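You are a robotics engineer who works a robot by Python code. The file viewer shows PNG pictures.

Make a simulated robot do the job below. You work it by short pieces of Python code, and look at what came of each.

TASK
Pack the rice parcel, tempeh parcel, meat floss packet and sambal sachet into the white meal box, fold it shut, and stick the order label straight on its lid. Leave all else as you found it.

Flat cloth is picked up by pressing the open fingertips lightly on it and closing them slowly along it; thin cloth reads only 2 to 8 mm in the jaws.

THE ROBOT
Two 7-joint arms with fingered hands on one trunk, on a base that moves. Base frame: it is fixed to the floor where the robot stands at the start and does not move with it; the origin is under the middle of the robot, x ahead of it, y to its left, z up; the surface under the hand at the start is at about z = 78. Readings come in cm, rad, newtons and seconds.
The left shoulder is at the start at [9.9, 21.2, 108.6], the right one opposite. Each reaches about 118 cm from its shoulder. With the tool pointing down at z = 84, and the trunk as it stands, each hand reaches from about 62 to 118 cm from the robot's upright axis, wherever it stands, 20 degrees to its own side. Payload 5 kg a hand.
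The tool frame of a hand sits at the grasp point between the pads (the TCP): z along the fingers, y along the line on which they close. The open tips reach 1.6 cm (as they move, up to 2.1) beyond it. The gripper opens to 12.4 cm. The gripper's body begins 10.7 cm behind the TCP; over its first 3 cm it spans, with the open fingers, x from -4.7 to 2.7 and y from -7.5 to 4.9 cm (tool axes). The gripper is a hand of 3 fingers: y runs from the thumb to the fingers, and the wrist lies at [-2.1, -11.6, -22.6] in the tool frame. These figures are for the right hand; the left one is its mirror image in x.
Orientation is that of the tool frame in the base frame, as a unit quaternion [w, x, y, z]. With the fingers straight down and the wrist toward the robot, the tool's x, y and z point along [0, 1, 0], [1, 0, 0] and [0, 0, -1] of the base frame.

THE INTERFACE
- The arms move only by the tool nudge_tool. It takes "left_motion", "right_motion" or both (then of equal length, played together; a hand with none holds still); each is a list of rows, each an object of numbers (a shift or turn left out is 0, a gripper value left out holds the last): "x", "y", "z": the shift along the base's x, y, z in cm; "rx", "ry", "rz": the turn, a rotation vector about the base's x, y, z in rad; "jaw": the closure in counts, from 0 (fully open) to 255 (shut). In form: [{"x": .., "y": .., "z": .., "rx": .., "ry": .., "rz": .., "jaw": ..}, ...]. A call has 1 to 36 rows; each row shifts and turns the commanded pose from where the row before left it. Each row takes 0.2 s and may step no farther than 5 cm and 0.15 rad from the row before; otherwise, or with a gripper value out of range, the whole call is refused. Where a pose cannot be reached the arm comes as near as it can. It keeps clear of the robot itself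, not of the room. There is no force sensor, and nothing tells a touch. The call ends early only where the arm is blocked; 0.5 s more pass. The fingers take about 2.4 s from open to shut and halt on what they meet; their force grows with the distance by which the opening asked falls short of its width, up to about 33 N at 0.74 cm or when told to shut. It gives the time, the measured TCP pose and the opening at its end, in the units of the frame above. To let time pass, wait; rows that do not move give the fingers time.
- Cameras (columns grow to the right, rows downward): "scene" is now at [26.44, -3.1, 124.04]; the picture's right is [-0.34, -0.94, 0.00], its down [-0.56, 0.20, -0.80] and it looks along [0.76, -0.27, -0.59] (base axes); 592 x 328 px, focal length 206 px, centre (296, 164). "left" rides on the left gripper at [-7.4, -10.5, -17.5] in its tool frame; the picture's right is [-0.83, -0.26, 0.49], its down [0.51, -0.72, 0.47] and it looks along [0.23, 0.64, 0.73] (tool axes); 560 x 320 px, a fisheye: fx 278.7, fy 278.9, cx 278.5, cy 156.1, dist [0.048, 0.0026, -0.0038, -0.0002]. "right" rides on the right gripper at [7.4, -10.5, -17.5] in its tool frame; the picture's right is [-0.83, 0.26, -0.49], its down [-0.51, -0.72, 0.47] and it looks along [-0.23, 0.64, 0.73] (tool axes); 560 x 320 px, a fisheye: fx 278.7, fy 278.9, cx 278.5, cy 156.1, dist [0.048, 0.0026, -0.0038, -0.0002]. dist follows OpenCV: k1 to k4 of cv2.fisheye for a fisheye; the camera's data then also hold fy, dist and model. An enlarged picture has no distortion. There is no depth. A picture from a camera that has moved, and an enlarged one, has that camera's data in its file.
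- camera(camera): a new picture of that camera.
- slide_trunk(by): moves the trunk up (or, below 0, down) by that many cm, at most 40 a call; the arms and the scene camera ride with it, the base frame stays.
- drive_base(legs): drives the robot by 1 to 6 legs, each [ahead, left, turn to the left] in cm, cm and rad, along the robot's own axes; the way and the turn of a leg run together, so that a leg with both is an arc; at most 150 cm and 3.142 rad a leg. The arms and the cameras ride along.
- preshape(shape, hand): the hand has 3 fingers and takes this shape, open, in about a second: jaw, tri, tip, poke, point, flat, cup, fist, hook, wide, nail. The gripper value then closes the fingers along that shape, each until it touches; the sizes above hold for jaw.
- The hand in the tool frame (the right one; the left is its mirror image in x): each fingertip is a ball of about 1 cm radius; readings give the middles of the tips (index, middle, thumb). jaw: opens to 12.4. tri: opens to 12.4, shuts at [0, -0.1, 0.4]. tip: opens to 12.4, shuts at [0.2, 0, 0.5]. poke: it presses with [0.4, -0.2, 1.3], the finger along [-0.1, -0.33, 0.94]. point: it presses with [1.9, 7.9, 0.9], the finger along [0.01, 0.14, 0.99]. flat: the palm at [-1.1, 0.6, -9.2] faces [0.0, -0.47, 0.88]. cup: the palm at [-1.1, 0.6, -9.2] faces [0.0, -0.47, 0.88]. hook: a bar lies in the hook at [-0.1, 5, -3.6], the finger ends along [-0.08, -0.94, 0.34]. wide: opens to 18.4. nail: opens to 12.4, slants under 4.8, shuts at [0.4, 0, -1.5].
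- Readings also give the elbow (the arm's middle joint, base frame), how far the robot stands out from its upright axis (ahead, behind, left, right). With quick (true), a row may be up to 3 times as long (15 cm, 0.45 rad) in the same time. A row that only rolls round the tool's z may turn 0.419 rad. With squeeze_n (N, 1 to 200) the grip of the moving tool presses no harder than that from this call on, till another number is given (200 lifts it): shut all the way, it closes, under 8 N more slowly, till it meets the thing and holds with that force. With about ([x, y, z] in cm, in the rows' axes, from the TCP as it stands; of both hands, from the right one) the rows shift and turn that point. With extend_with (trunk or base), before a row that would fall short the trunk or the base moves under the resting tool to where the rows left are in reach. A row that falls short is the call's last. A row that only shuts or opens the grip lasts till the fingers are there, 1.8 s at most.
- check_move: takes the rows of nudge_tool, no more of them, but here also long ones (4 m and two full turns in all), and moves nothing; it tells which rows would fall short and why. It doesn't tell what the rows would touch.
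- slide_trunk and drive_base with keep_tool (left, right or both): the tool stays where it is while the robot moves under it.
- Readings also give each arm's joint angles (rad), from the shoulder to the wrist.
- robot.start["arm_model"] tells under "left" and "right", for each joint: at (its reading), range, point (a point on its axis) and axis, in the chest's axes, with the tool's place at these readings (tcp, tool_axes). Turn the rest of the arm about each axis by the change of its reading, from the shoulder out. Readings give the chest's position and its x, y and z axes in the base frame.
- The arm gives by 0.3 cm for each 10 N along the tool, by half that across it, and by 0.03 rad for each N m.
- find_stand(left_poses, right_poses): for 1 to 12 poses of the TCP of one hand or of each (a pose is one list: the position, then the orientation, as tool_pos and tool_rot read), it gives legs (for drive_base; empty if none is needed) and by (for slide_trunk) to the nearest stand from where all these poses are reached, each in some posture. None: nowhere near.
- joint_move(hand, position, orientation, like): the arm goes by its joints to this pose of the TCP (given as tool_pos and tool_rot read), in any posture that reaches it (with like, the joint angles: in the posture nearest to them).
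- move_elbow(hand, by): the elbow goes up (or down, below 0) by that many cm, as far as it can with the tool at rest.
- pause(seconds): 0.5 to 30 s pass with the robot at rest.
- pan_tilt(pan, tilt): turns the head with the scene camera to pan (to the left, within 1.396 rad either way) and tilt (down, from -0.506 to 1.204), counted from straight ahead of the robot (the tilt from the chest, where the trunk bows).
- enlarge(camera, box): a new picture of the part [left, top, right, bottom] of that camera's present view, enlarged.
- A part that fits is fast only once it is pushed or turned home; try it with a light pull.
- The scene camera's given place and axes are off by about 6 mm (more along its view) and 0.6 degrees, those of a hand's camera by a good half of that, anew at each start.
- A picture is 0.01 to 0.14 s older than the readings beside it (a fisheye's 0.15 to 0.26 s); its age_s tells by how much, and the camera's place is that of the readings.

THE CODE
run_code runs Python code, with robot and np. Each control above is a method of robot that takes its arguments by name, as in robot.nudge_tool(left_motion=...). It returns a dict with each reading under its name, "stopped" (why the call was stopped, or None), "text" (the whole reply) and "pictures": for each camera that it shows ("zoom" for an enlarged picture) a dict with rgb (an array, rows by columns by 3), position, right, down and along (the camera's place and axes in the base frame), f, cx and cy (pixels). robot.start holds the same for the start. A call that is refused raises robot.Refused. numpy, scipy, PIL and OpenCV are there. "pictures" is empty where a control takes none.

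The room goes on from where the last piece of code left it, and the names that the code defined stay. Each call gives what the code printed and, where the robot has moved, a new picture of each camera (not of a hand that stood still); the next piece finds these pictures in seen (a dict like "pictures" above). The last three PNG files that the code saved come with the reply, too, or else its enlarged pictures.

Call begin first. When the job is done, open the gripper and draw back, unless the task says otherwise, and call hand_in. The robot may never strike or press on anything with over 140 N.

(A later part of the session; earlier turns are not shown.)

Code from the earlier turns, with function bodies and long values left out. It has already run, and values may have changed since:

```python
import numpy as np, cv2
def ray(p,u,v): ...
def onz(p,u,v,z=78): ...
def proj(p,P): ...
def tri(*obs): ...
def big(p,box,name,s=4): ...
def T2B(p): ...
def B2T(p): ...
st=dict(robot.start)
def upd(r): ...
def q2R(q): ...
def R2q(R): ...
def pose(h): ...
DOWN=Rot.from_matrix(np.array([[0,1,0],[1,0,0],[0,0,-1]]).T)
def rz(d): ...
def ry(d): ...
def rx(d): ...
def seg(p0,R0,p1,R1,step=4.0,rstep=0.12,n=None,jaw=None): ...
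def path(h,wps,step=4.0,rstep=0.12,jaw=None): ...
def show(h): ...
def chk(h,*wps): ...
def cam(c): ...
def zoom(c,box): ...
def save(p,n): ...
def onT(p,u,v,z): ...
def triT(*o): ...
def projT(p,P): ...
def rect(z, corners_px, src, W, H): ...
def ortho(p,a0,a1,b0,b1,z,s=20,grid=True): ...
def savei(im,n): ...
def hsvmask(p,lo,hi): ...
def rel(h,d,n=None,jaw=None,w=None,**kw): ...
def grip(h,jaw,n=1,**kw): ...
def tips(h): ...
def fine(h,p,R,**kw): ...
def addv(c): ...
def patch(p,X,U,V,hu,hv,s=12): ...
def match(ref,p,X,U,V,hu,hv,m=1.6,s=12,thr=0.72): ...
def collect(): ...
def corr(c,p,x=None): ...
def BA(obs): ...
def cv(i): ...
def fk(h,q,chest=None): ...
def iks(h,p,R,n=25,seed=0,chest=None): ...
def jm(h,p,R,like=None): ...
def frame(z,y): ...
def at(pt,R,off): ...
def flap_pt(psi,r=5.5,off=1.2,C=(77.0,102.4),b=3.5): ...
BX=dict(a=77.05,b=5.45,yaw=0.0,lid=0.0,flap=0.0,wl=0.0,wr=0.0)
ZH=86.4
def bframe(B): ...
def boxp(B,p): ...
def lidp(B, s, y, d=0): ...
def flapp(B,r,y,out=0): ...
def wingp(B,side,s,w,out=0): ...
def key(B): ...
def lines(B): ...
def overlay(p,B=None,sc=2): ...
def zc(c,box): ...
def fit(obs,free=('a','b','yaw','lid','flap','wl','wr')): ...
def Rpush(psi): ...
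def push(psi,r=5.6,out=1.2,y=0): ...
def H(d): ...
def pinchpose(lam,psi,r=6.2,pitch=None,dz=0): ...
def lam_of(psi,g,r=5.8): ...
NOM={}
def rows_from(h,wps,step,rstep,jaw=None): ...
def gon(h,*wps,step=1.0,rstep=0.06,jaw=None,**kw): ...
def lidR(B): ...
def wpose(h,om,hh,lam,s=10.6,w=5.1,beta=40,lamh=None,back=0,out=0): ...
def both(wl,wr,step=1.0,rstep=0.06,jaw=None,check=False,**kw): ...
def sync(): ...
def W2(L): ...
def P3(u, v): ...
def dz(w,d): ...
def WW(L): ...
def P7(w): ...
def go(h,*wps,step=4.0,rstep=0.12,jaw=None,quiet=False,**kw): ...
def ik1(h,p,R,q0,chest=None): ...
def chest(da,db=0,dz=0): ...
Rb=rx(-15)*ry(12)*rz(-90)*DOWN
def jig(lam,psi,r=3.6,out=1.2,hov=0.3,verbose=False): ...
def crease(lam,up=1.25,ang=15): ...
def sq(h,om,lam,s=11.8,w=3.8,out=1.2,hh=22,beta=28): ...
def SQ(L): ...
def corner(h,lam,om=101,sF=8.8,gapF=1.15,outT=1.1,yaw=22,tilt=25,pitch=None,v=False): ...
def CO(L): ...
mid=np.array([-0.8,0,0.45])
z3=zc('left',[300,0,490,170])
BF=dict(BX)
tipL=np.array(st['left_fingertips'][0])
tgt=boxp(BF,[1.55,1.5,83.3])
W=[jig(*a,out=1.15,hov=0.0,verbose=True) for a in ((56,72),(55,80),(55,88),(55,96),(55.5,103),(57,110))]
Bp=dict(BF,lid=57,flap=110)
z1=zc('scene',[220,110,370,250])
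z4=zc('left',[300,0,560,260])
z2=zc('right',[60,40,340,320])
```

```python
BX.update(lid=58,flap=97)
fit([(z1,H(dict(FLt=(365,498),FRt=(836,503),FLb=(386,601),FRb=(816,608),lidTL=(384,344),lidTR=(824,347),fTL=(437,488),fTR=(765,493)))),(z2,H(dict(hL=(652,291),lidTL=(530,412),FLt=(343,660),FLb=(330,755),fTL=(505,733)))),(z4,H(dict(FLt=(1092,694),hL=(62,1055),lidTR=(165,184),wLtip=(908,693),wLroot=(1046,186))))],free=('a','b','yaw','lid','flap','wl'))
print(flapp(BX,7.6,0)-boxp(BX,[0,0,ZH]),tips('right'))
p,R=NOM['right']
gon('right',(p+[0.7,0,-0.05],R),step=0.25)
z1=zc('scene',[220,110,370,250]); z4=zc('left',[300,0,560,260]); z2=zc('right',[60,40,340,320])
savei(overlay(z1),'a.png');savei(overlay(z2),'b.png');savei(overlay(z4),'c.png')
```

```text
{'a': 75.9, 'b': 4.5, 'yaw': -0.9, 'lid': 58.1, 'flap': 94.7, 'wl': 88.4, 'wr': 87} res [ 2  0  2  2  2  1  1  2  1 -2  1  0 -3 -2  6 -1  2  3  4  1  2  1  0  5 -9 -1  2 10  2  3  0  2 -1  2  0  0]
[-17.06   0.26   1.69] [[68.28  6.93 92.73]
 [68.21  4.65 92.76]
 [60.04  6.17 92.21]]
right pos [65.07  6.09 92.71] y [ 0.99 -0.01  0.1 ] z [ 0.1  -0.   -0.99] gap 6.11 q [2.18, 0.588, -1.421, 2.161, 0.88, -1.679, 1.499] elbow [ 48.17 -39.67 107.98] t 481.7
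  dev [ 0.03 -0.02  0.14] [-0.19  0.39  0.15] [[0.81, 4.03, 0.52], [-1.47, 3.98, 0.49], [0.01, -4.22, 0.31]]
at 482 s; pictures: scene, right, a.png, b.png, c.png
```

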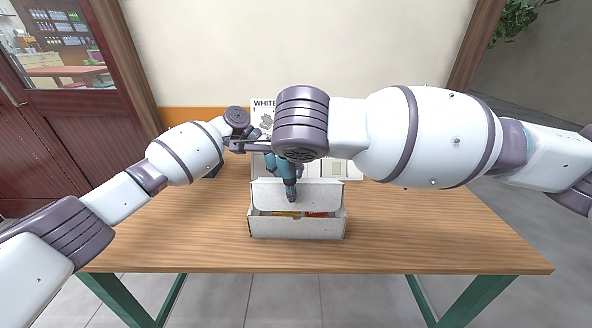

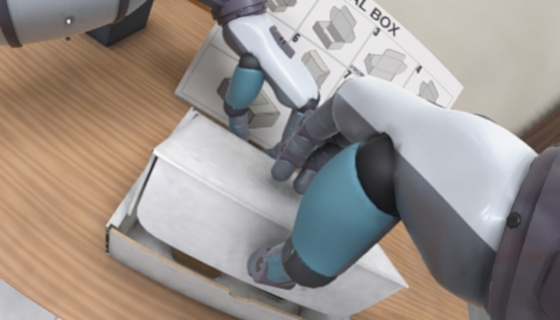

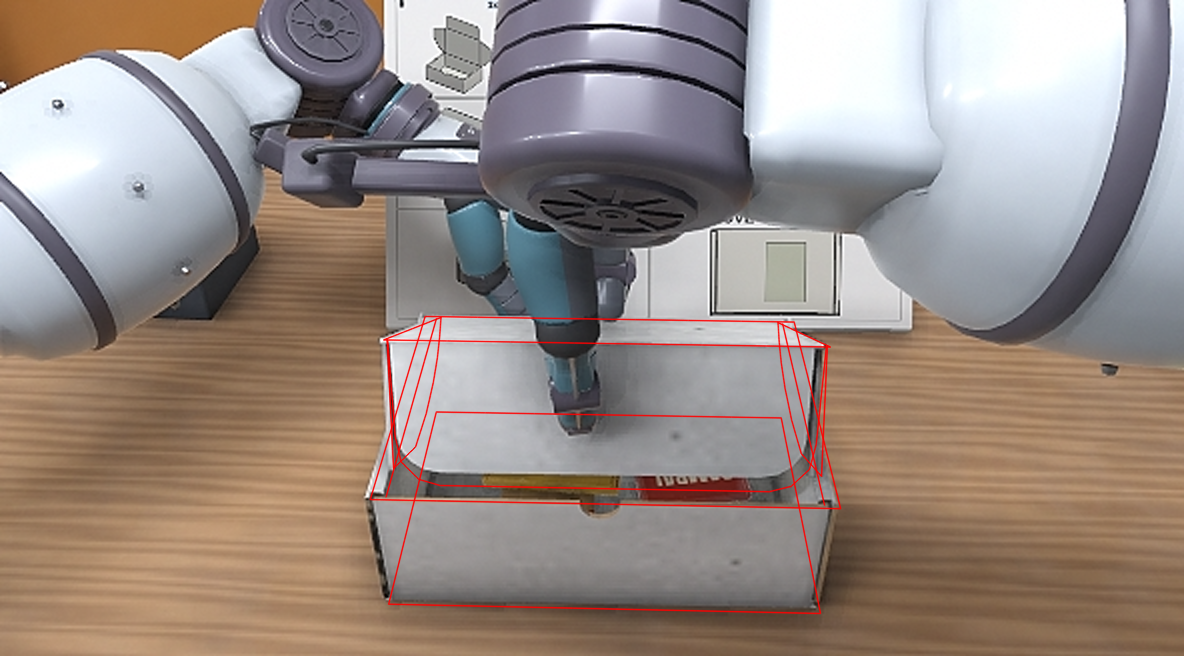

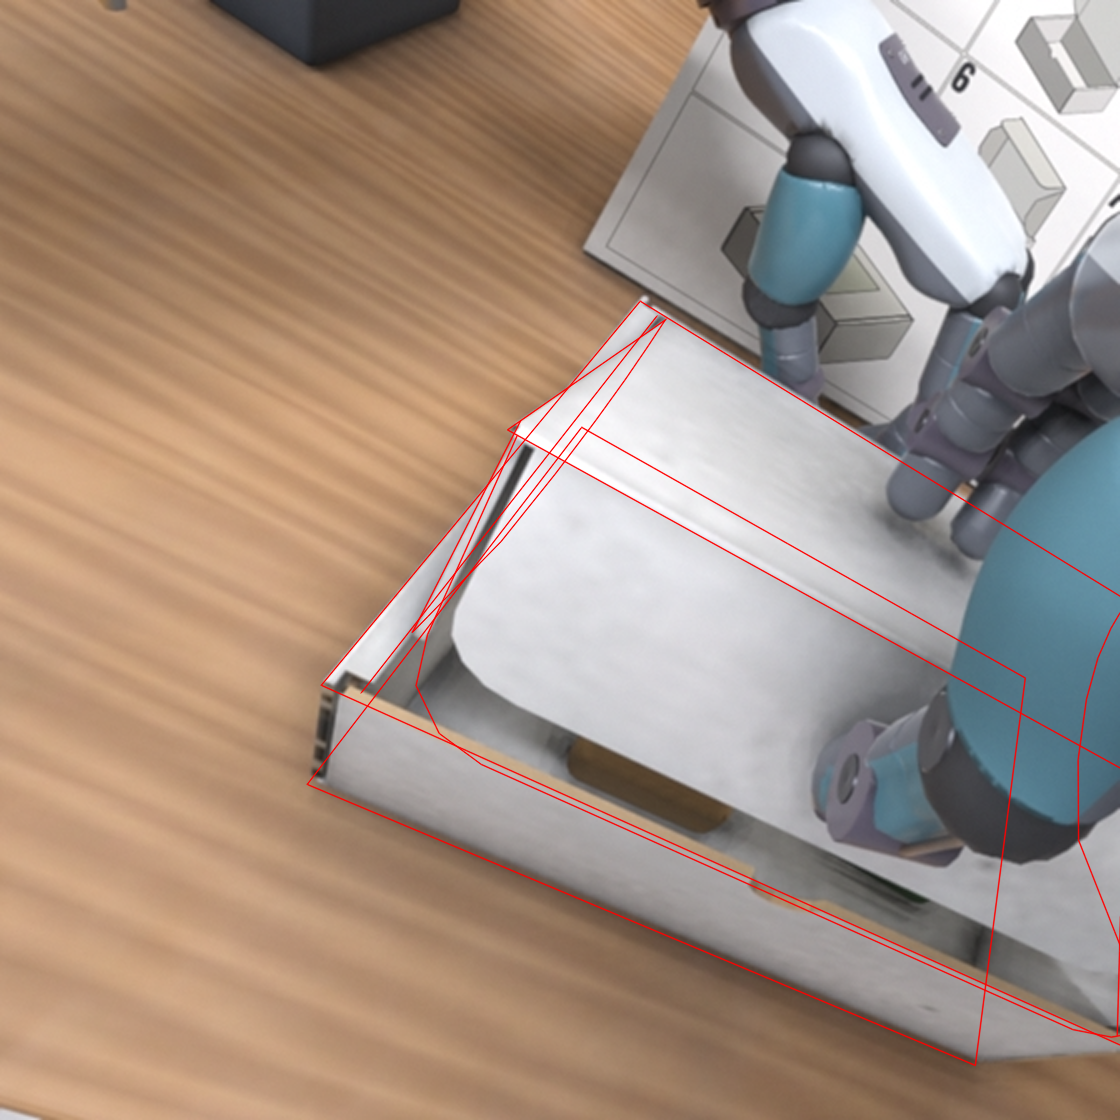

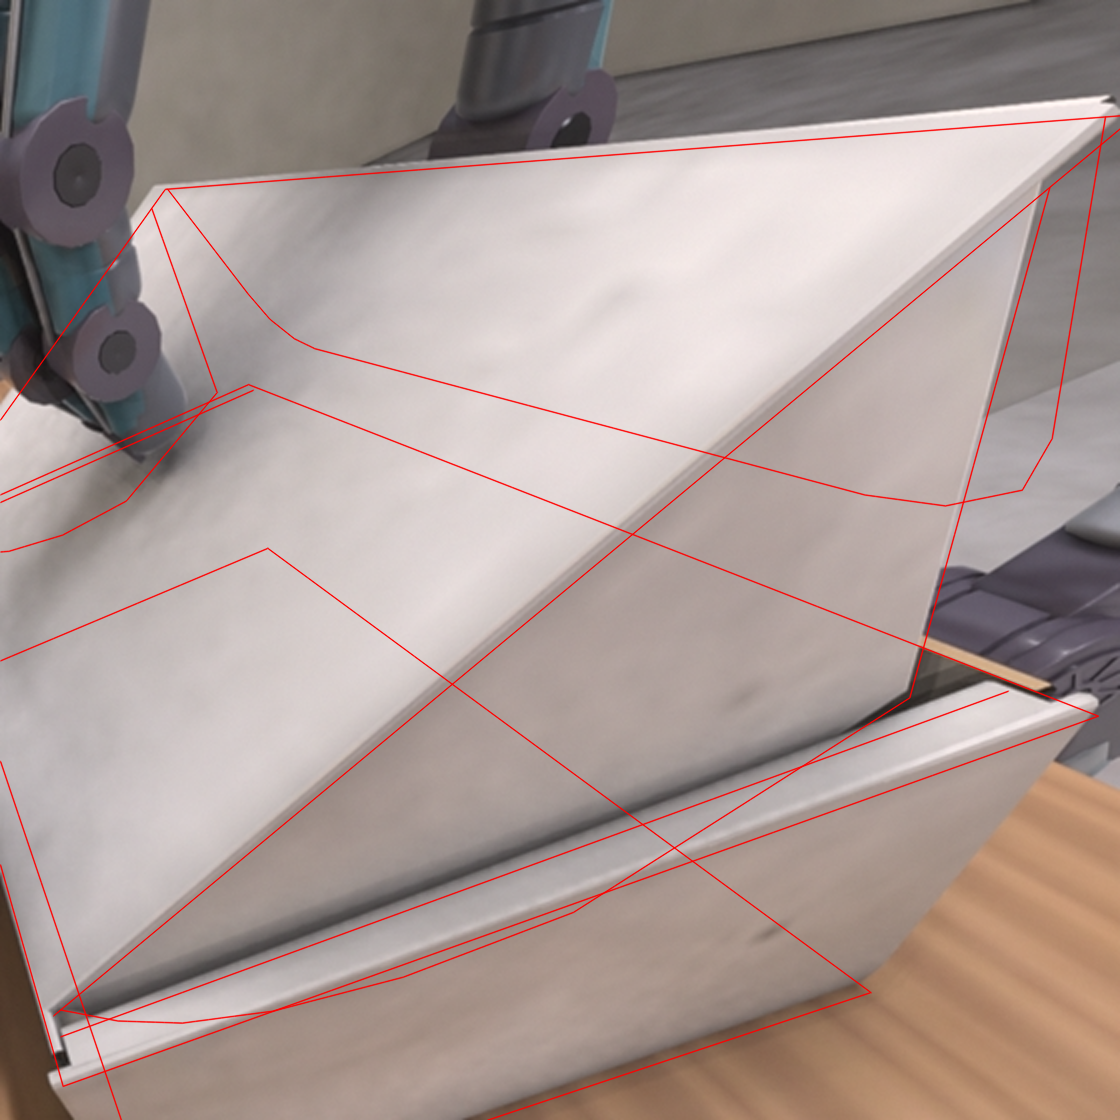

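```python
BF=dict(BX)
def swing(w,deg):
    o=boxp(BF,[0,0,ZH]); Q=rz(BF['yaw'])*ry(-deg)*rz(-BF['yaw'])
    return o+Q.apply(w[0]-o),Q*w[1]
w0=NOM['right']
chk('right',*[swing(w0,d) for d in (5,10,14)])
gon('right',*[swing(w0,d) for d in (3,6,9)],step=0.35,rstep=0.04)
Bp=dict(BF,lid=67,flap=107)
z1=zc('scene',[220,110,370,250]); z4=zc('left',[300,0,560,260]); z2=zc('right',[60,40,340,320])
savei(overlay(z1,Bp),'a.png');savei(overlay(z2,Bp),'b.png');save(z4,'c.png')
```

```text
every row is in reach
right fingertips at the last pose, as now bent (base frame): [[66.6, -14.1, 90.5], [65.9, -16.3, 90.5], [59.2, -12.5, 87.8]]
right pos [64.1   6.07 90.74] y [ 0.97 -0.01  0.26] z [ 0.26 -0.   -0.97] gap 6.04 q [2.161, 0.599, -1.503, 2.264, 0.665, -1.693, 1.592] elbow [ 48.   -40.15 106.92] t 483.6
  dev [-0.11 -0.05 -0.05] [-0.07  0.26  0.02] [[0.81, 4.03, 0.52], [-1.47, 3.98, 0.49], [0.01, -4.1, 0.44]]
at 484 s; pictures: scene, right, a.png, b.png, c.png
```

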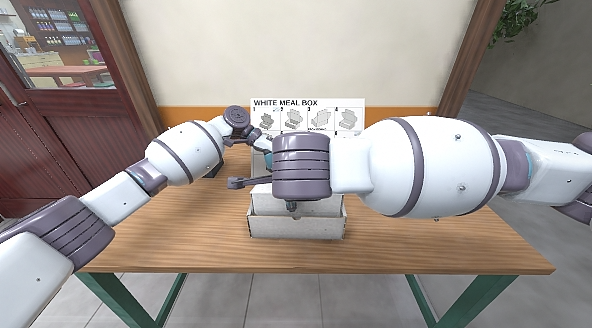

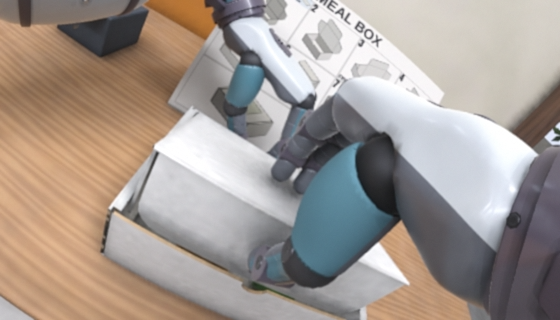

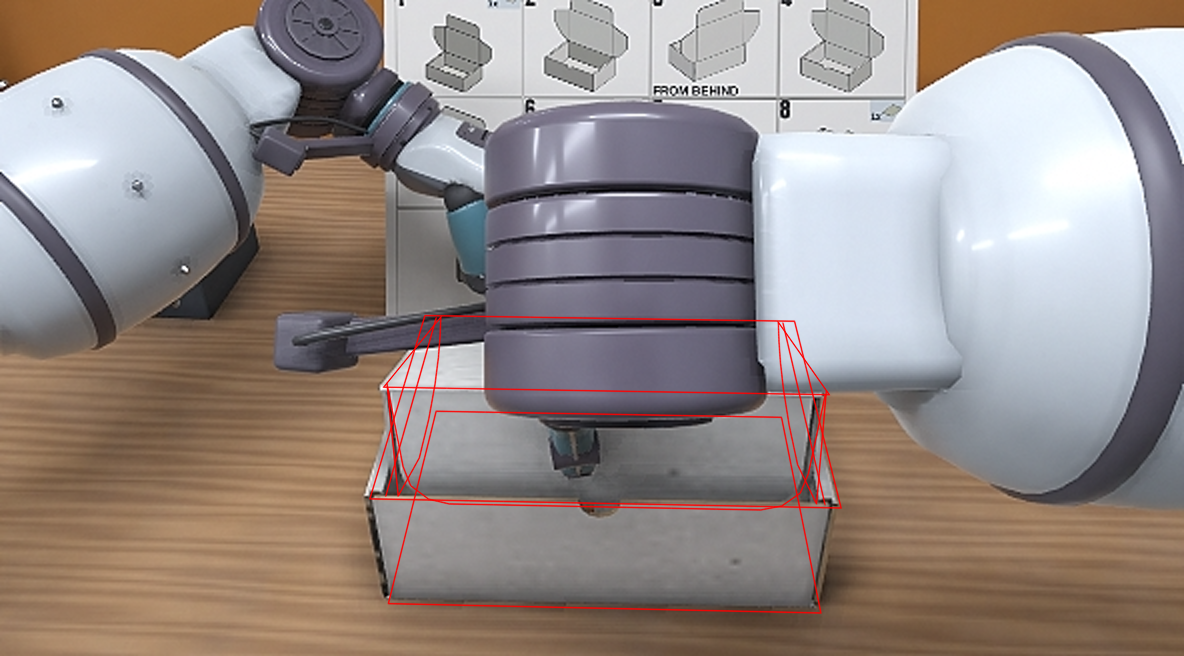

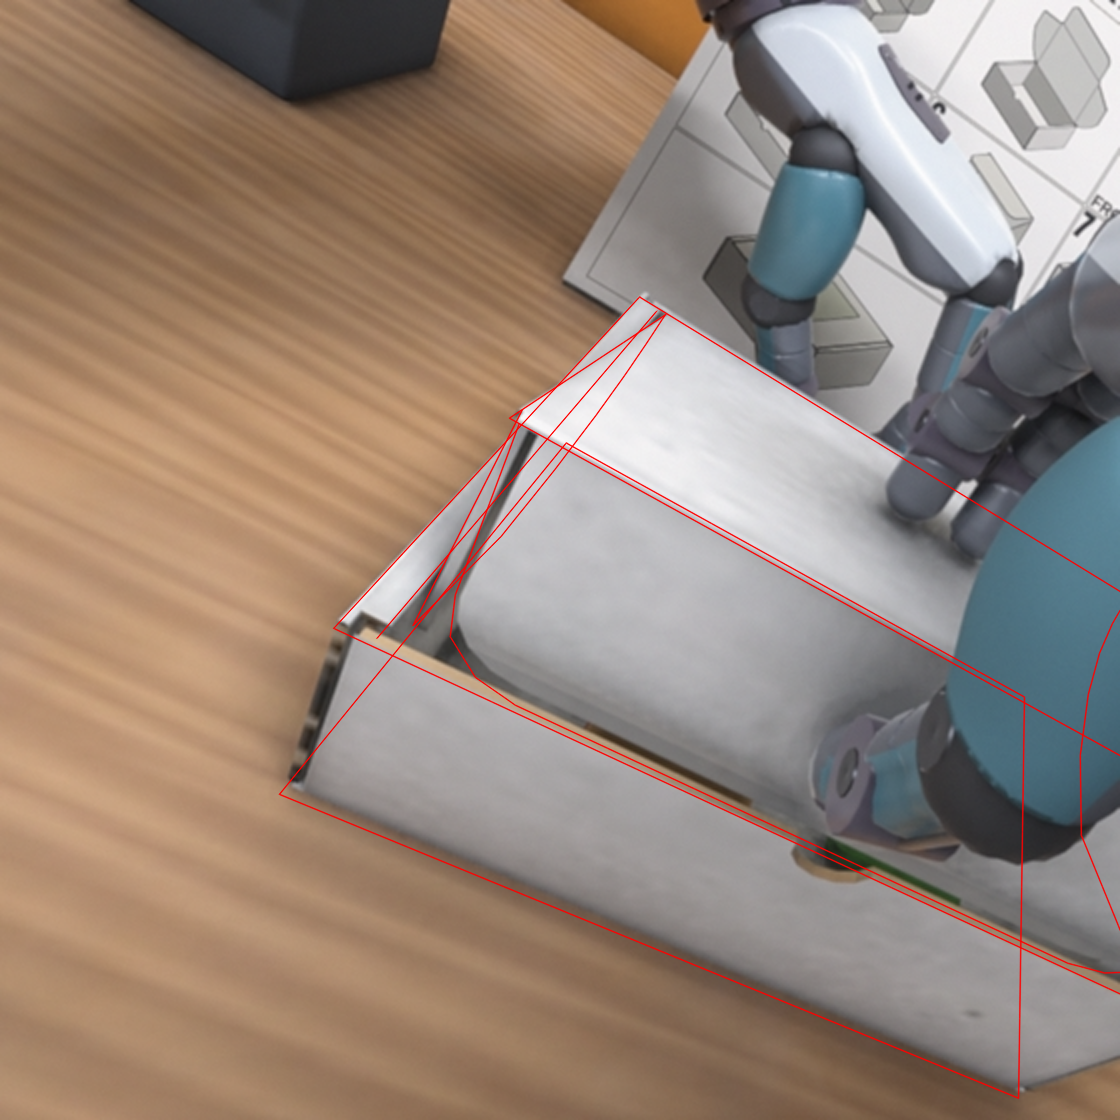

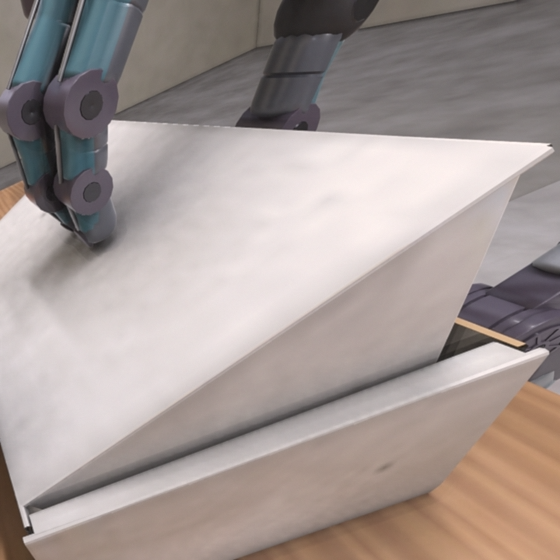

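```python
gon('right',*[swing(w0,d) for d in (11.5,14)],step=0.35,rstep=0.04)
FBm=np.mean(np.array(st['right_fingertips'])[:2],0)
p,R=NOM['right']; F=p+R.apply(FBm)
q=lidR(dict(BF,lid=72)).inv().apply(F-boxp(BF,[0,0,ZH])); print('finger in lid axes',q)
def onlid(lam,s,pitch,d=1.3,y=None): return at(lidp(dict(BF,lid=lam),s,q[1] if y is None else y,-d),rz(BF['yaw'])*ry(-pitch)*DOWN,FBm)
gon('right',onlid(72,q[2]+1.2,18,d=q[0]),onlid(72,q[2]+2.6,10,d=q[0]),onlid(72,12.3,4,d=q[0]),step=0.35,rstep=0.04)
Bp=dict(BF,lid=72,flap=100)
z1=zc('scene',[220,110,370,250]); z2=zc('right',[60,40,340,320])
savei(overlay(z1,Bp),'a.png');savei(overlay(z2,Bp),'b.png')
```

```text
right pos [63.74  6.07 89.79] y [ 0.94 -0.01  0.34] z [ 0.34 -0.01 -0.94] gap 6.07 q [2.142, 0.593, -1.545, 2.302, 0.539, -1.716, 1.63] elbow [ 47.92 -39.95 106.18] t 484.9
  dev [-0.13 -0.06  0.03] [-0.12  0.43  0.13] [[0.81, 4.03, 0.52], [-1.47, 3.98, 0.49], [0.01, -4.1, 0.44]]
finger in lid axes [1.56 1.18 9.03]
right pos [60.88  6.37 91.97] y [ 1.   -0.02  0.07] z [ 0.07 -0.   -1.  ] gap 6.11 q [2.164, 0.583, -1.412, 2.239, 0.913, -1.74, 1.571] elbow [ 47.97 -39.65 107.76] t 487.8
  dev [0.22 0.17 0.06] [-0.01  0.05 -0.09] [[0.81, 4.03, 0.52], [-1.51, 3.88, 0.44], [0.0, -4.22, 0.4]]
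at 488 s; pictures: scene, right, a.png, b.png
```

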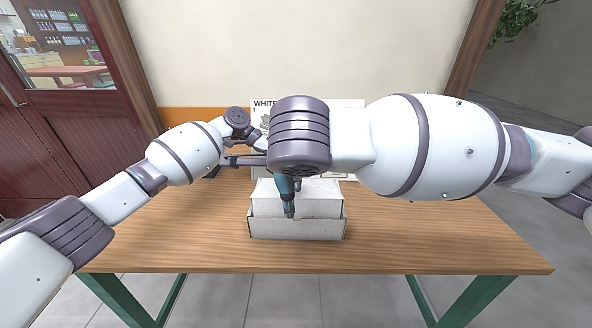

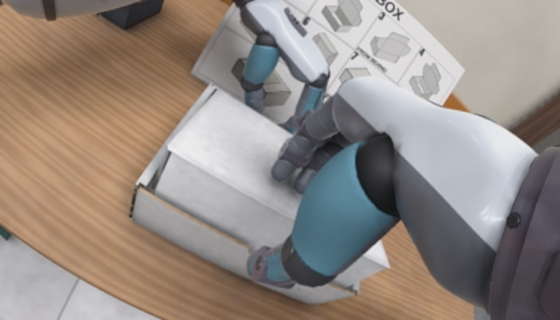

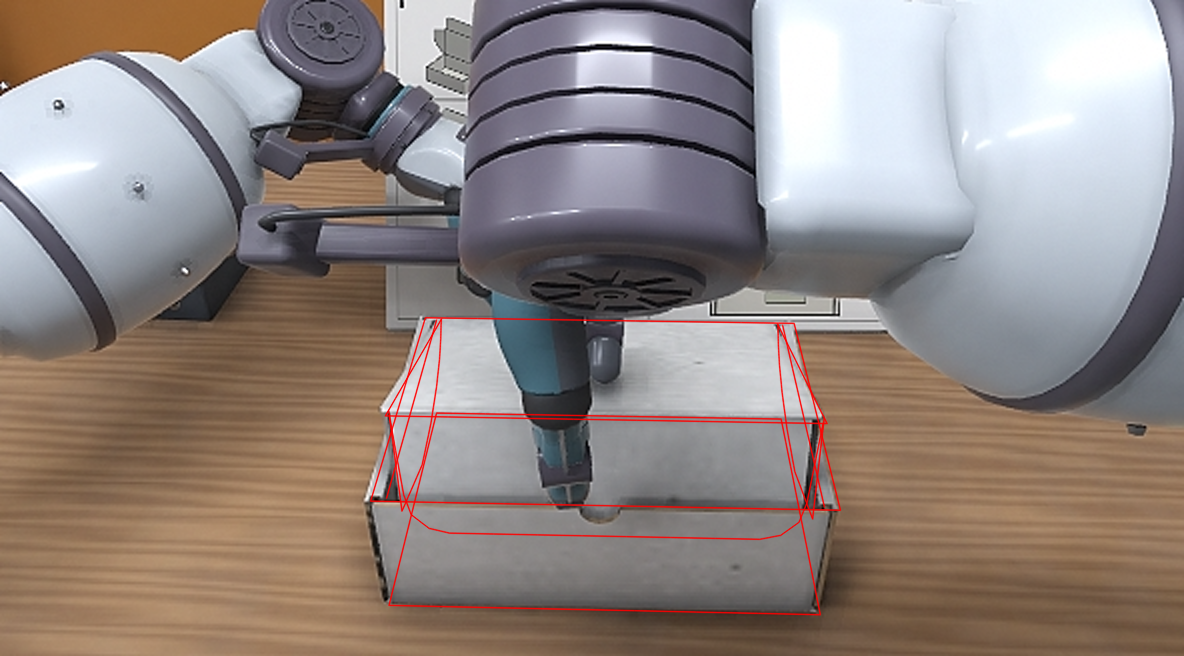

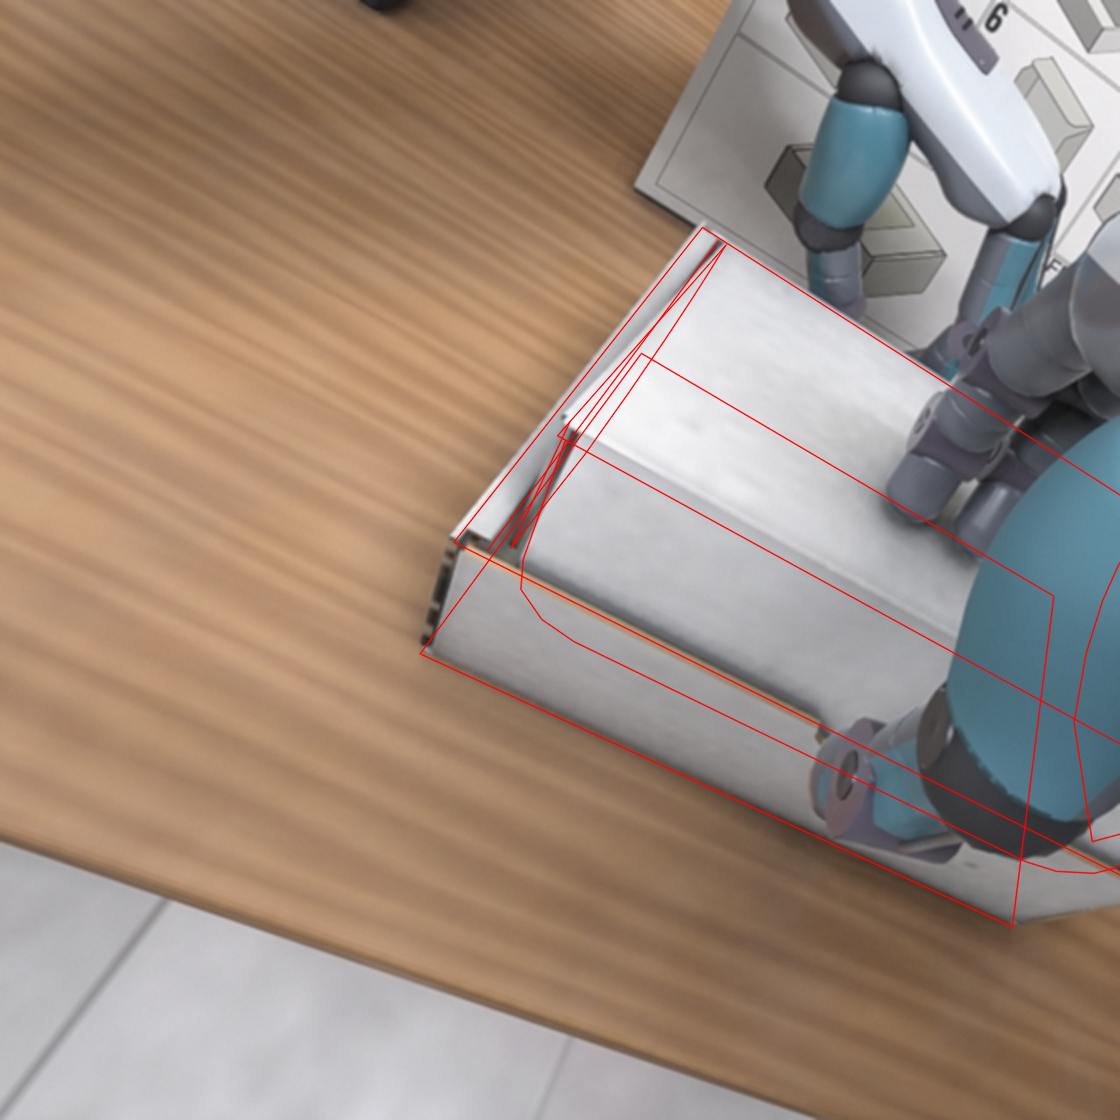

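```python
import inspect
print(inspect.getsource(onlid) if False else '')
show('right'); show('left')
print(BF, FBm, q)
for l in (72,75,80,85,90,91):
    p,R=onlid(l,12.3,4,d=q[0]); print(l,np.round(p,2))
print(NOM['right'][0])
ps=cam('scene'); pl=cam('left'); pr=cam('right')
save(ps,'s.png'); save(pl,'l.png'); save(pr,'r.png')
```

```text
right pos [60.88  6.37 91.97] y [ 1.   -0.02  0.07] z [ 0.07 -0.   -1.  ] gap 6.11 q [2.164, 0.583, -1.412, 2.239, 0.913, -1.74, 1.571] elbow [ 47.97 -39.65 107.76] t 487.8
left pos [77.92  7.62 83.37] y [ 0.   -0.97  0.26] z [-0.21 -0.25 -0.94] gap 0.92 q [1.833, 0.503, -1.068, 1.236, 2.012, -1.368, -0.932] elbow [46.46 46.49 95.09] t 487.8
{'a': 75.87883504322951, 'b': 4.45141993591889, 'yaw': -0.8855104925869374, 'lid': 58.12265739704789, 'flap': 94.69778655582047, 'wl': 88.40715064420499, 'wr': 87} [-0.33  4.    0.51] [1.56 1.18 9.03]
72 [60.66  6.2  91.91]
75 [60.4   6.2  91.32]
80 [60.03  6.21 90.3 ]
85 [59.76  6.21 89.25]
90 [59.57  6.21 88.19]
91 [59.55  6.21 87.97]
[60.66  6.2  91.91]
at 488 s; pictures: s.png, l.png, r.png
```

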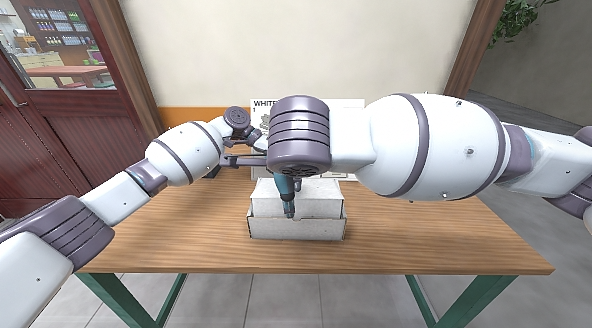

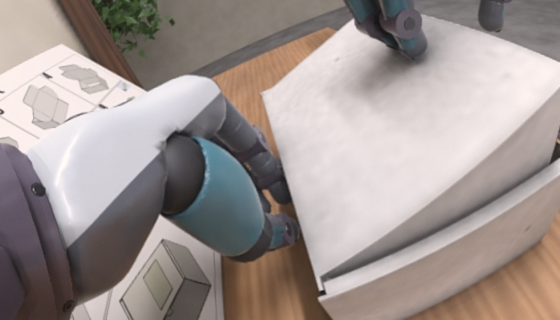

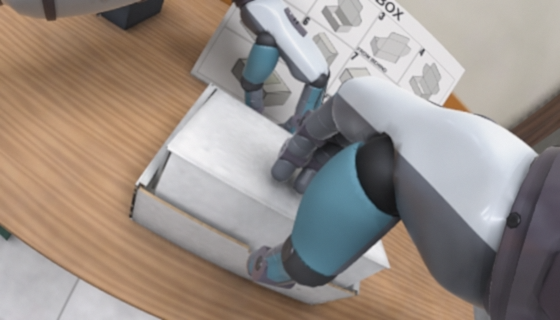

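```python
gon('right',*[onlid(l,12.3,4,d=q[0]) for l in (75,78,82)])
show('right'); print(tips('right'))
```

```text
right pos [59.84  6.01 89.81] y [ 1.   -0.02  0.07] z [ 0.07 -0.   -1.  ] gap 6.04 q [2.135, 0.59, -1.431, 2.264, 0.873, -1.738, 1.59] elbow [ 47.99 -39.62 106.4 ] t 488.9
  dev [-0.07 -0.2  -0.08] [-0.07 -0.04 -0.09] [[0.81, 4.03, 0.52], [-1.49, 3.96, 0.55], [0.0, -4.22, 0.4]]
right pos [59.84  6.01 89.81] y [ 1.   -0.02  0.07] z [ 0.07 -0.   -1.  ] gap 6.04 q [2.135, 0.59, -1.431, 2.264, 0.873, -1.738, 1.59] elbow [ 47.99 -39.62 106.4 ] t 488.9
[[63.91  6.75 89.57]
 [63.8   4.45 89.54]
 [55.66  6.08 89.11]]
at 489 s; pictures: scene, right
```

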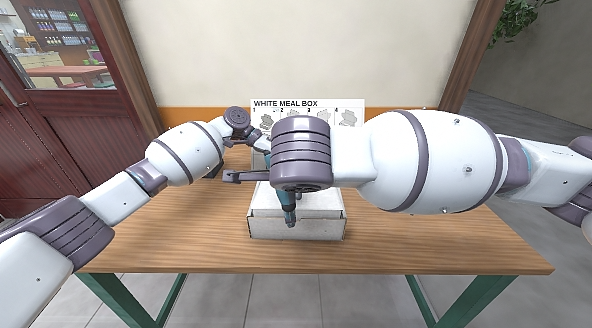

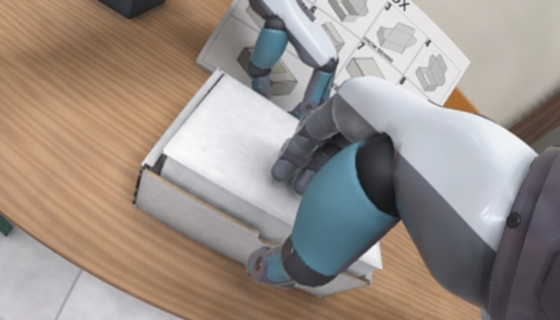

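```python
gon('right',*[onlid(l,12.3,4,d=q[0]) for l in (85,88,90)])
print(tips('right'))
pl=cam('left'); save(pl,'l.png')
save(zoom('scene',[230,160,370,250]),'z.png')
```

```text
right pos [59.64  6.19 88.14] y [ 1.   -0.02  0.07] z [ 0.07 -0.   -1.  ] gap 6.16 q [2.126, 0.59, -1.463, 2.272, 0.848, -1.728, 1.611] elbow [ 47.9  -39.58 105.82] t 489.9
  dev [ 0.06 -0.03 -0.05] [-0.14 -0.13 -0.16] [[0.81, 4.03, 0.52], [-1.59, 4.0, 0.37], [0.0, -4.22, 0.4]]
[[63.71  6.92 87.91]
 [63.62  4.52 88.06]
 [55.46  6.26 87.44]]
at 490 s; pictures: scene, right, l.png, z.png
```

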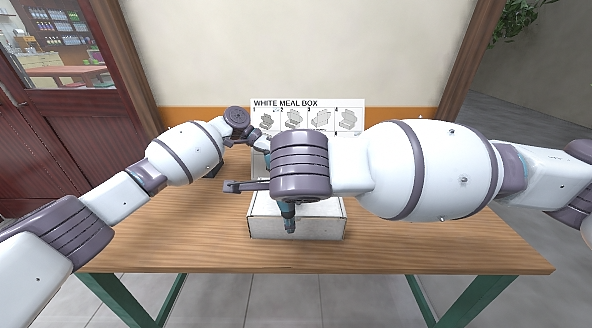

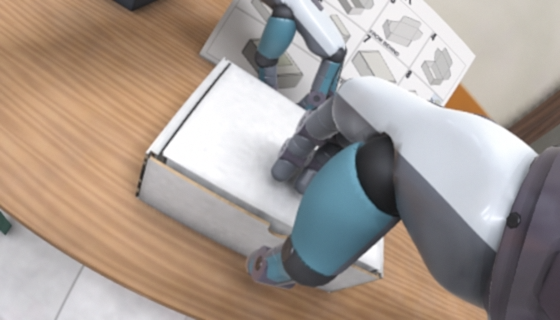

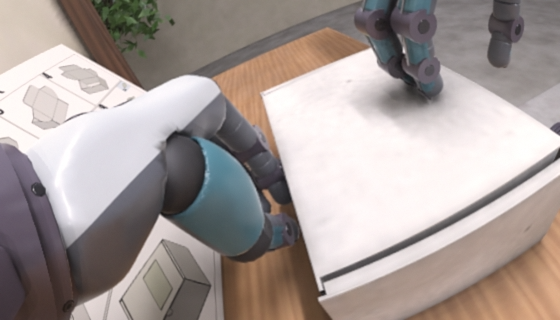

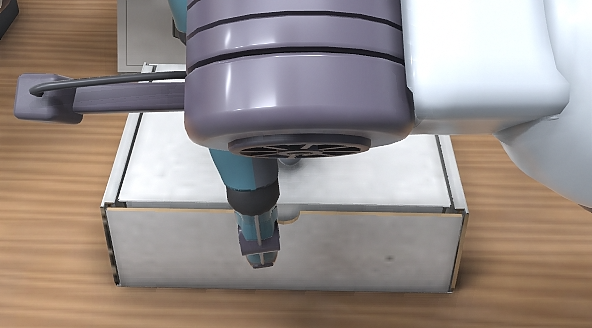

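```python
for l in (91,92):
    gon('right',onlid(l,12.3,4,d=q[0]))
    print(tips('right'))
pl=cam('left'); save(pl,'l.png')
save(zoom('scene',[230,160,370,250]),'z.png')
save(zoom('right',[110,40,310,240]),'zr.png')
```

```text
right pos [59.66  6.2  88.  ] y [ 1.   -0.02  0.07] z [ 0.07 -0.   -1.  ] gap 6.09 q [2.124, 0.59, -1.463, 2.272, 0.845, -1.726, 1.611] elbow [ 47.94 -40.   105.58] t 490.4
  dev [ 0.12 -0.02  0.03] [-0.14 -0.13 -0.16] [[0.81, 4.03, 0.52], [-1.6, 4.03, 0.45], [0.0, -4.22, 0.4]]
[[63.73  6.93 87.77]
 [63.69  4.52 87.85]
 [55.48  6.27 87.3 ]]
right pos [59.65  6.23 87.79] y [ 1.   -0.02  0.07] z [ 0.07 -0.   -1.  ] gap 6.09 q [2.121, 0.59, -1.466, 2.274, 0.84, -1.726, 1.613] elbow [ 47.85 -39.66 105.29] t 491.1
  dev [0.12 0.02 0.03] [-0.14 -0.13 -0.16] [[0.81, 4.03, 0.52], [-1.6, 4.03, 0.45], [0.0, -4.22, 0.4]]
[[63.72  6.97 87.56]
 [63.67  4.56 87.64]
 [55.47  6.31 87.09]]
at 491 s; pictures: scene, right, l.png, z.png, zr.png
```

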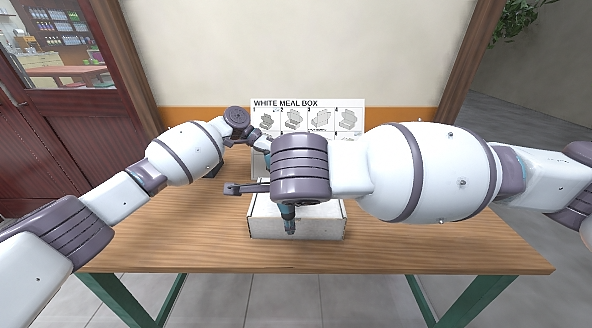

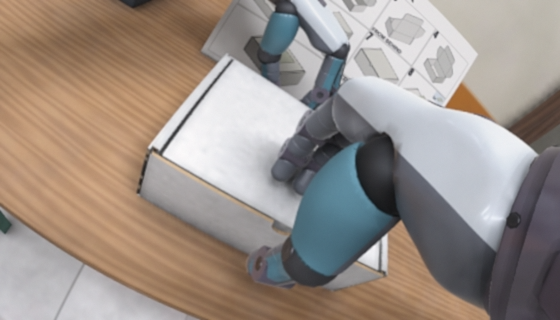

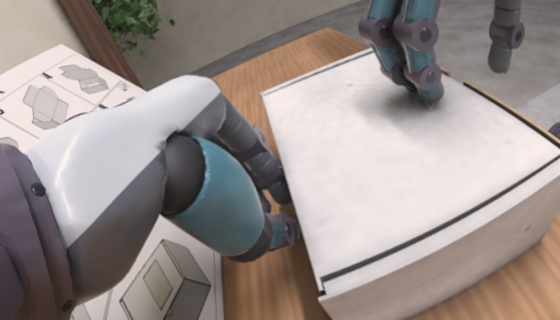

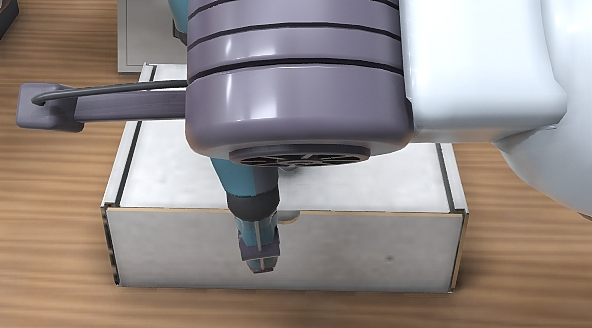

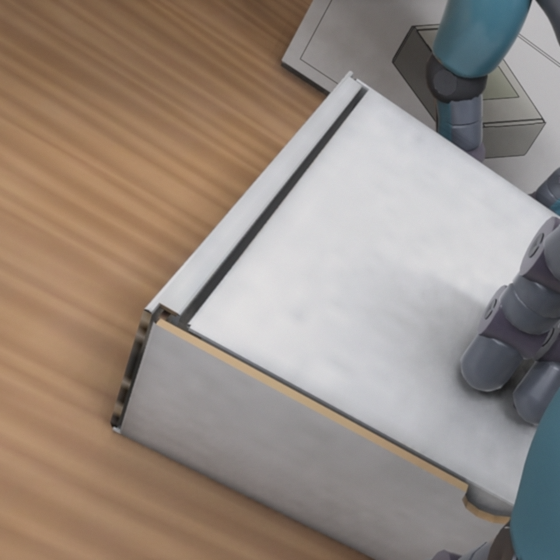

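```python
p0,R0=NOM['right']
gon('right',(p0+[0,0,0.6],R0),(p0+[0,0,1.5],R0),(p0+[0,0,4],R0))
upd(robot.pause(seconds=2))
pl=cam('left'); save(pl,'l.png')
save(zoom('scene',[230,160,370,250]),'z.png')
save(zoom('right',[110,60,310,260]),'zr.png')
```

```text
right pos [59.55  6.25 91.73] y [ 1.   -0.02  0.07] z [ 0.07  0.   -1.  ] gap 6.2 q [2.166, 0.583, -1.415, 2.265, 0.916, -1.754, 1.593] elbow [ 47.93 -39.51 107.7 ] t 492.7
  dev [ 0.02  0.04 -0.03] [ 0.15  0.08 -0.09] [[0.81, 4.03, 0.52], [-1.63, 4.06, 0.31], [0.0, -4.22, 0.4]]
at 495 s; pictures: scene, right, l.png, z.png, zr.png
```

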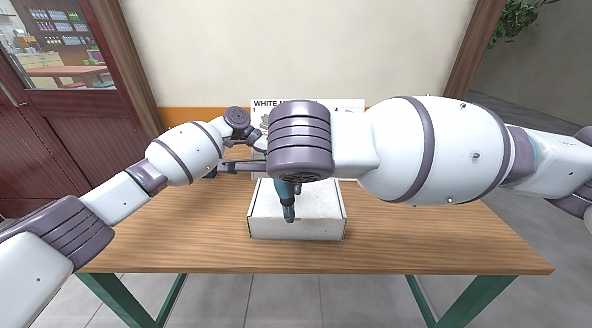

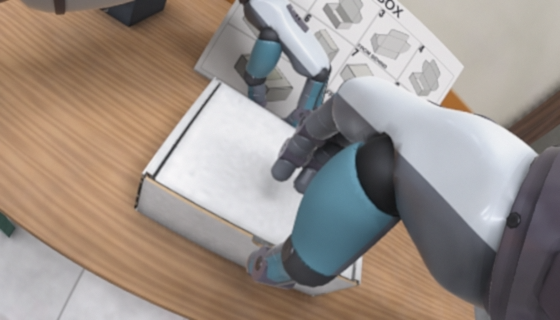

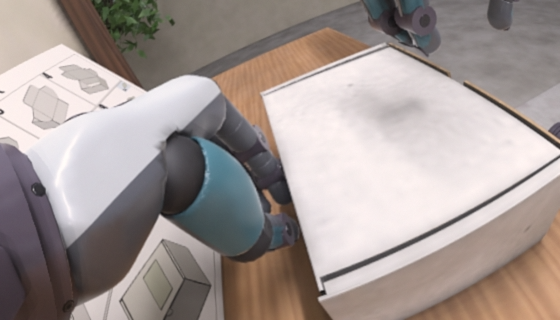

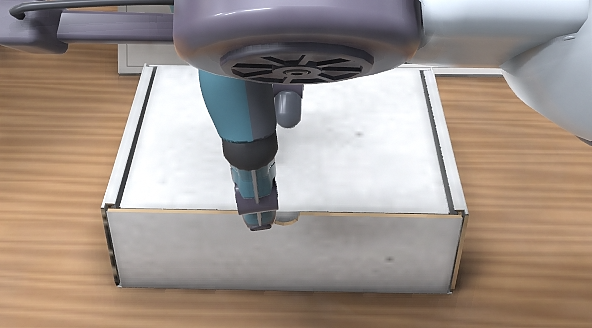

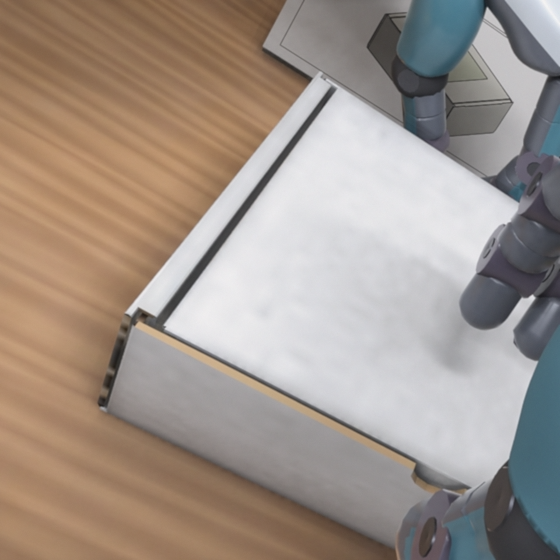

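```python
pR,RR=pose('right')
go('right',(pR+[0,0,6],RR),(np.array([66,-22,102.]),RR))
pL,RL=pose('left')
go('left',(pL+[0.7,0.3,2],RL),(pL+[1.5,1,5],RL),(pL+[2,6,10],RL),(pL+[2,12,13],RL))
show('left'); show('right')
```

```text
right pos [ 66.07 -22.18 102.31] y [ 1.   -0.02  0.06] z [ 0.06 -0.01 -1.  ] gap 6.2 q [2.232, 1.152, -1.223, 2.157, 1.182, -1.497, 0.988] elbow [ 29.02 -58.84 110.17] t 497.3
left pos [79.9  19.48 96.11] y [ 0.   -0.96  0.26] z [-0.21 -0.26 -0.94] gap 0.78 q [1.979, 0.593, -1.002, 1.129, 2.103, -1.592, -0.948] elbow [ 46.57  50.32 101.57] t 498.9
left pos [79.9  19.48 96.11] y [ 0.   -0.96  0.26] z [-0.21 -0.26 -0.94] gap 0.78 q [1.979, 0.593, -1.002, 1.129, 2.103, -1.592, -0.948] elbow [ 46.57  50.32 101.57] t 498.9
right pos [ 65.95 -22.18 102.26] y [ 1.   -0.02  0.07] z [ 0.07 -0.01 -1.  ] gap 6.2 q [2.222, 1.154, -1.23, 2.159, 1.171, -1.489, 0.991] elbow [ 28.95 -58.59 110.64] t 498.9
at 499 s; pictures: scene, right, left
```

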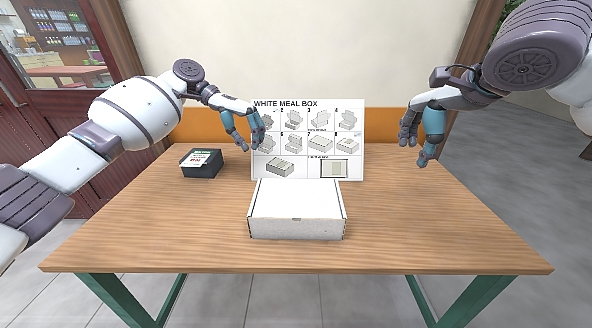

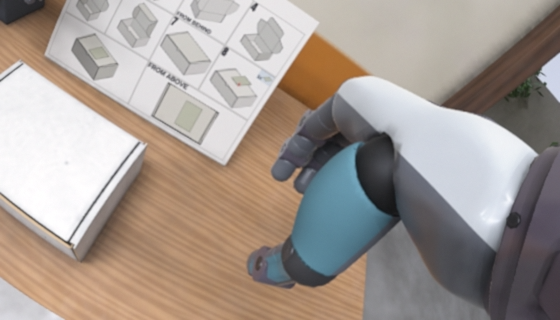

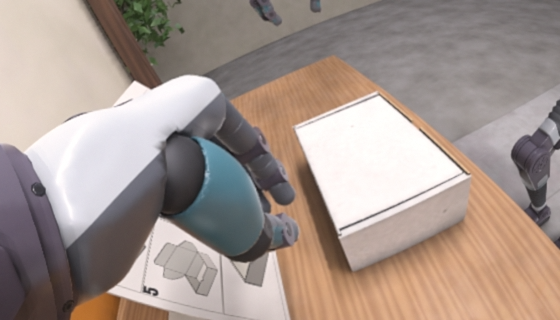

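```python
z1=zoom('scene',[245,130,370,185]); save(z1,'z1.png')
z2=zoom('scene',[160,135,240,190]); save(z2,'z2.png')
z3=zoom('right',[135,45,295,165]); save(z3,'z3.png')
```

```text
at 499 s; pictures: z1.png, z2.png, z3.png
```

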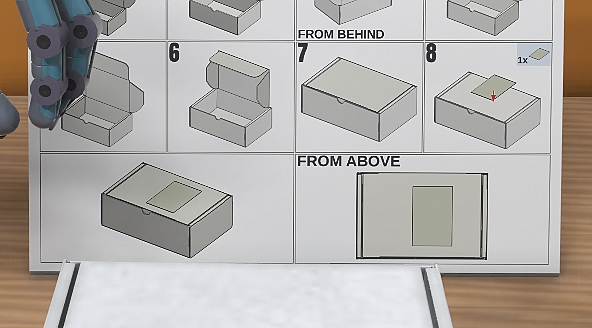

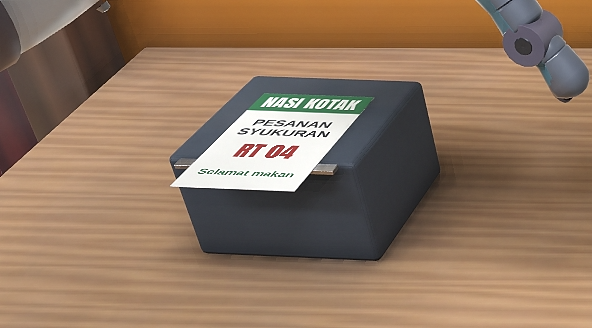

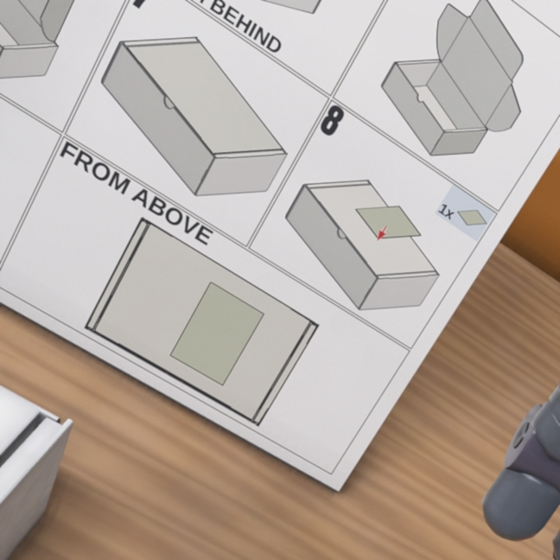

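```python
import inspect
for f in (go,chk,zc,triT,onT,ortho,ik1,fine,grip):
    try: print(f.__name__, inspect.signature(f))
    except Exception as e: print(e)
print(robot.start['arm_model']['left'])
Rv=rz(-10)@DOWN if isinstance(DOWN,np.ndarray) else rz(-10)*DOWN
print(type(DOWN))
print(chk('left',([77,32,99],rz(-70)*DOWN),([76,50,98],Rv)))
```

```text
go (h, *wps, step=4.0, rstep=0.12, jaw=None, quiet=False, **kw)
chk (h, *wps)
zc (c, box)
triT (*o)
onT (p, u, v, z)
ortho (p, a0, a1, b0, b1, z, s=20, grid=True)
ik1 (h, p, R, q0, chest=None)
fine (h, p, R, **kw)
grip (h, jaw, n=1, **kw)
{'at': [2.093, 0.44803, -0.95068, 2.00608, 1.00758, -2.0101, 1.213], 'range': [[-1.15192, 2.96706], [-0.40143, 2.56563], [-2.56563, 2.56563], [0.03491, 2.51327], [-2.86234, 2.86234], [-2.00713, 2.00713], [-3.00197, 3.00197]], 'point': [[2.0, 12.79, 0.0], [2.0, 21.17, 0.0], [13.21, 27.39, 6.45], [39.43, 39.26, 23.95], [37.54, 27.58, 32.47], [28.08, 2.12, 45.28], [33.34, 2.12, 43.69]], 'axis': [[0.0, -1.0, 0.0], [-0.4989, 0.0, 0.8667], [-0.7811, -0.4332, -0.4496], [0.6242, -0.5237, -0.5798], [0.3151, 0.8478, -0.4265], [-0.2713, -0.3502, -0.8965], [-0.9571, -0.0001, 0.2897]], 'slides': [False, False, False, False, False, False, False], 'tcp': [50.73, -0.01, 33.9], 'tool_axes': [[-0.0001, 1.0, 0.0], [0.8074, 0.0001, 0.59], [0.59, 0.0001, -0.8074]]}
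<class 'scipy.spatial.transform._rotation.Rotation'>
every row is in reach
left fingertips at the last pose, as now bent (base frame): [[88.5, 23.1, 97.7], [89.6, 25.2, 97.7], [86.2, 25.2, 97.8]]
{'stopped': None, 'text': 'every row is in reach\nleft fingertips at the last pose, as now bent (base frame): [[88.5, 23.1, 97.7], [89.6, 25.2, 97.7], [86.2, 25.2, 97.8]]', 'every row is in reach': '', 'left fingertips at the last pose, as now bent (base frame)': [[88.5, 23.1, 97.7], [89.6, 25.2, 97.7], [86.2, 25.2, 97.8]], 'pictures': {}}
at 499 s; pictures: scene
```

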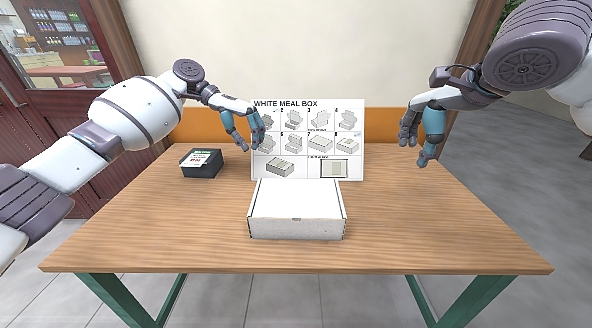

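```python
go('left',(np.array([77,32,99.]),rz(-70)*DOWN),(np.array([80,52,95.]),rz(-10)*DOWN))
upd(robot.pause(seconds=0.5))
pl1=cam('left')
```

```text
left pos [80.1  52.16 95.3 ] y [ 0.99 -0.17 -0.  ] z [-0.01 -0.   -1.  ] gap 0.78 q [2.039, 1.147, -1.147, 1.548, 1.374, -1.215, 0.202] elbow [ 28.29  68.76 106.15] t 502.2
at 503 s; pictures: scene, left
```

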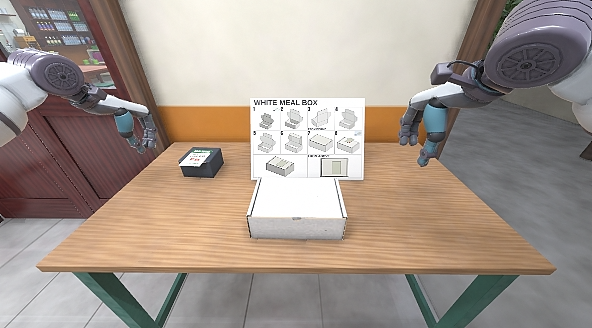

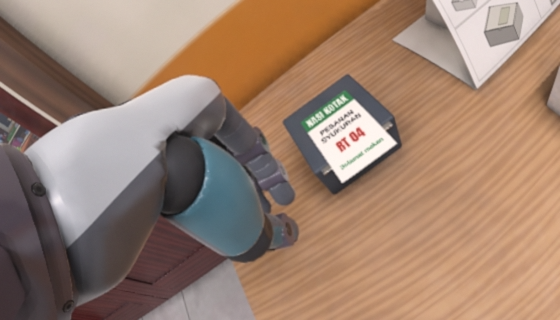

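```python
zl1=zc('left',[270,60,420,210]); save(zl1,'z1.png')
zs1=zc('scene',[160,135,240,190]); save(zs1,'z2.png')
print(zl1['rgb'].shape, zs1['rgb'].shape)
```

```text
(560, 560, 3) (328, 592, 3)
at 503 s; pictures: z1.png, z2.png
```

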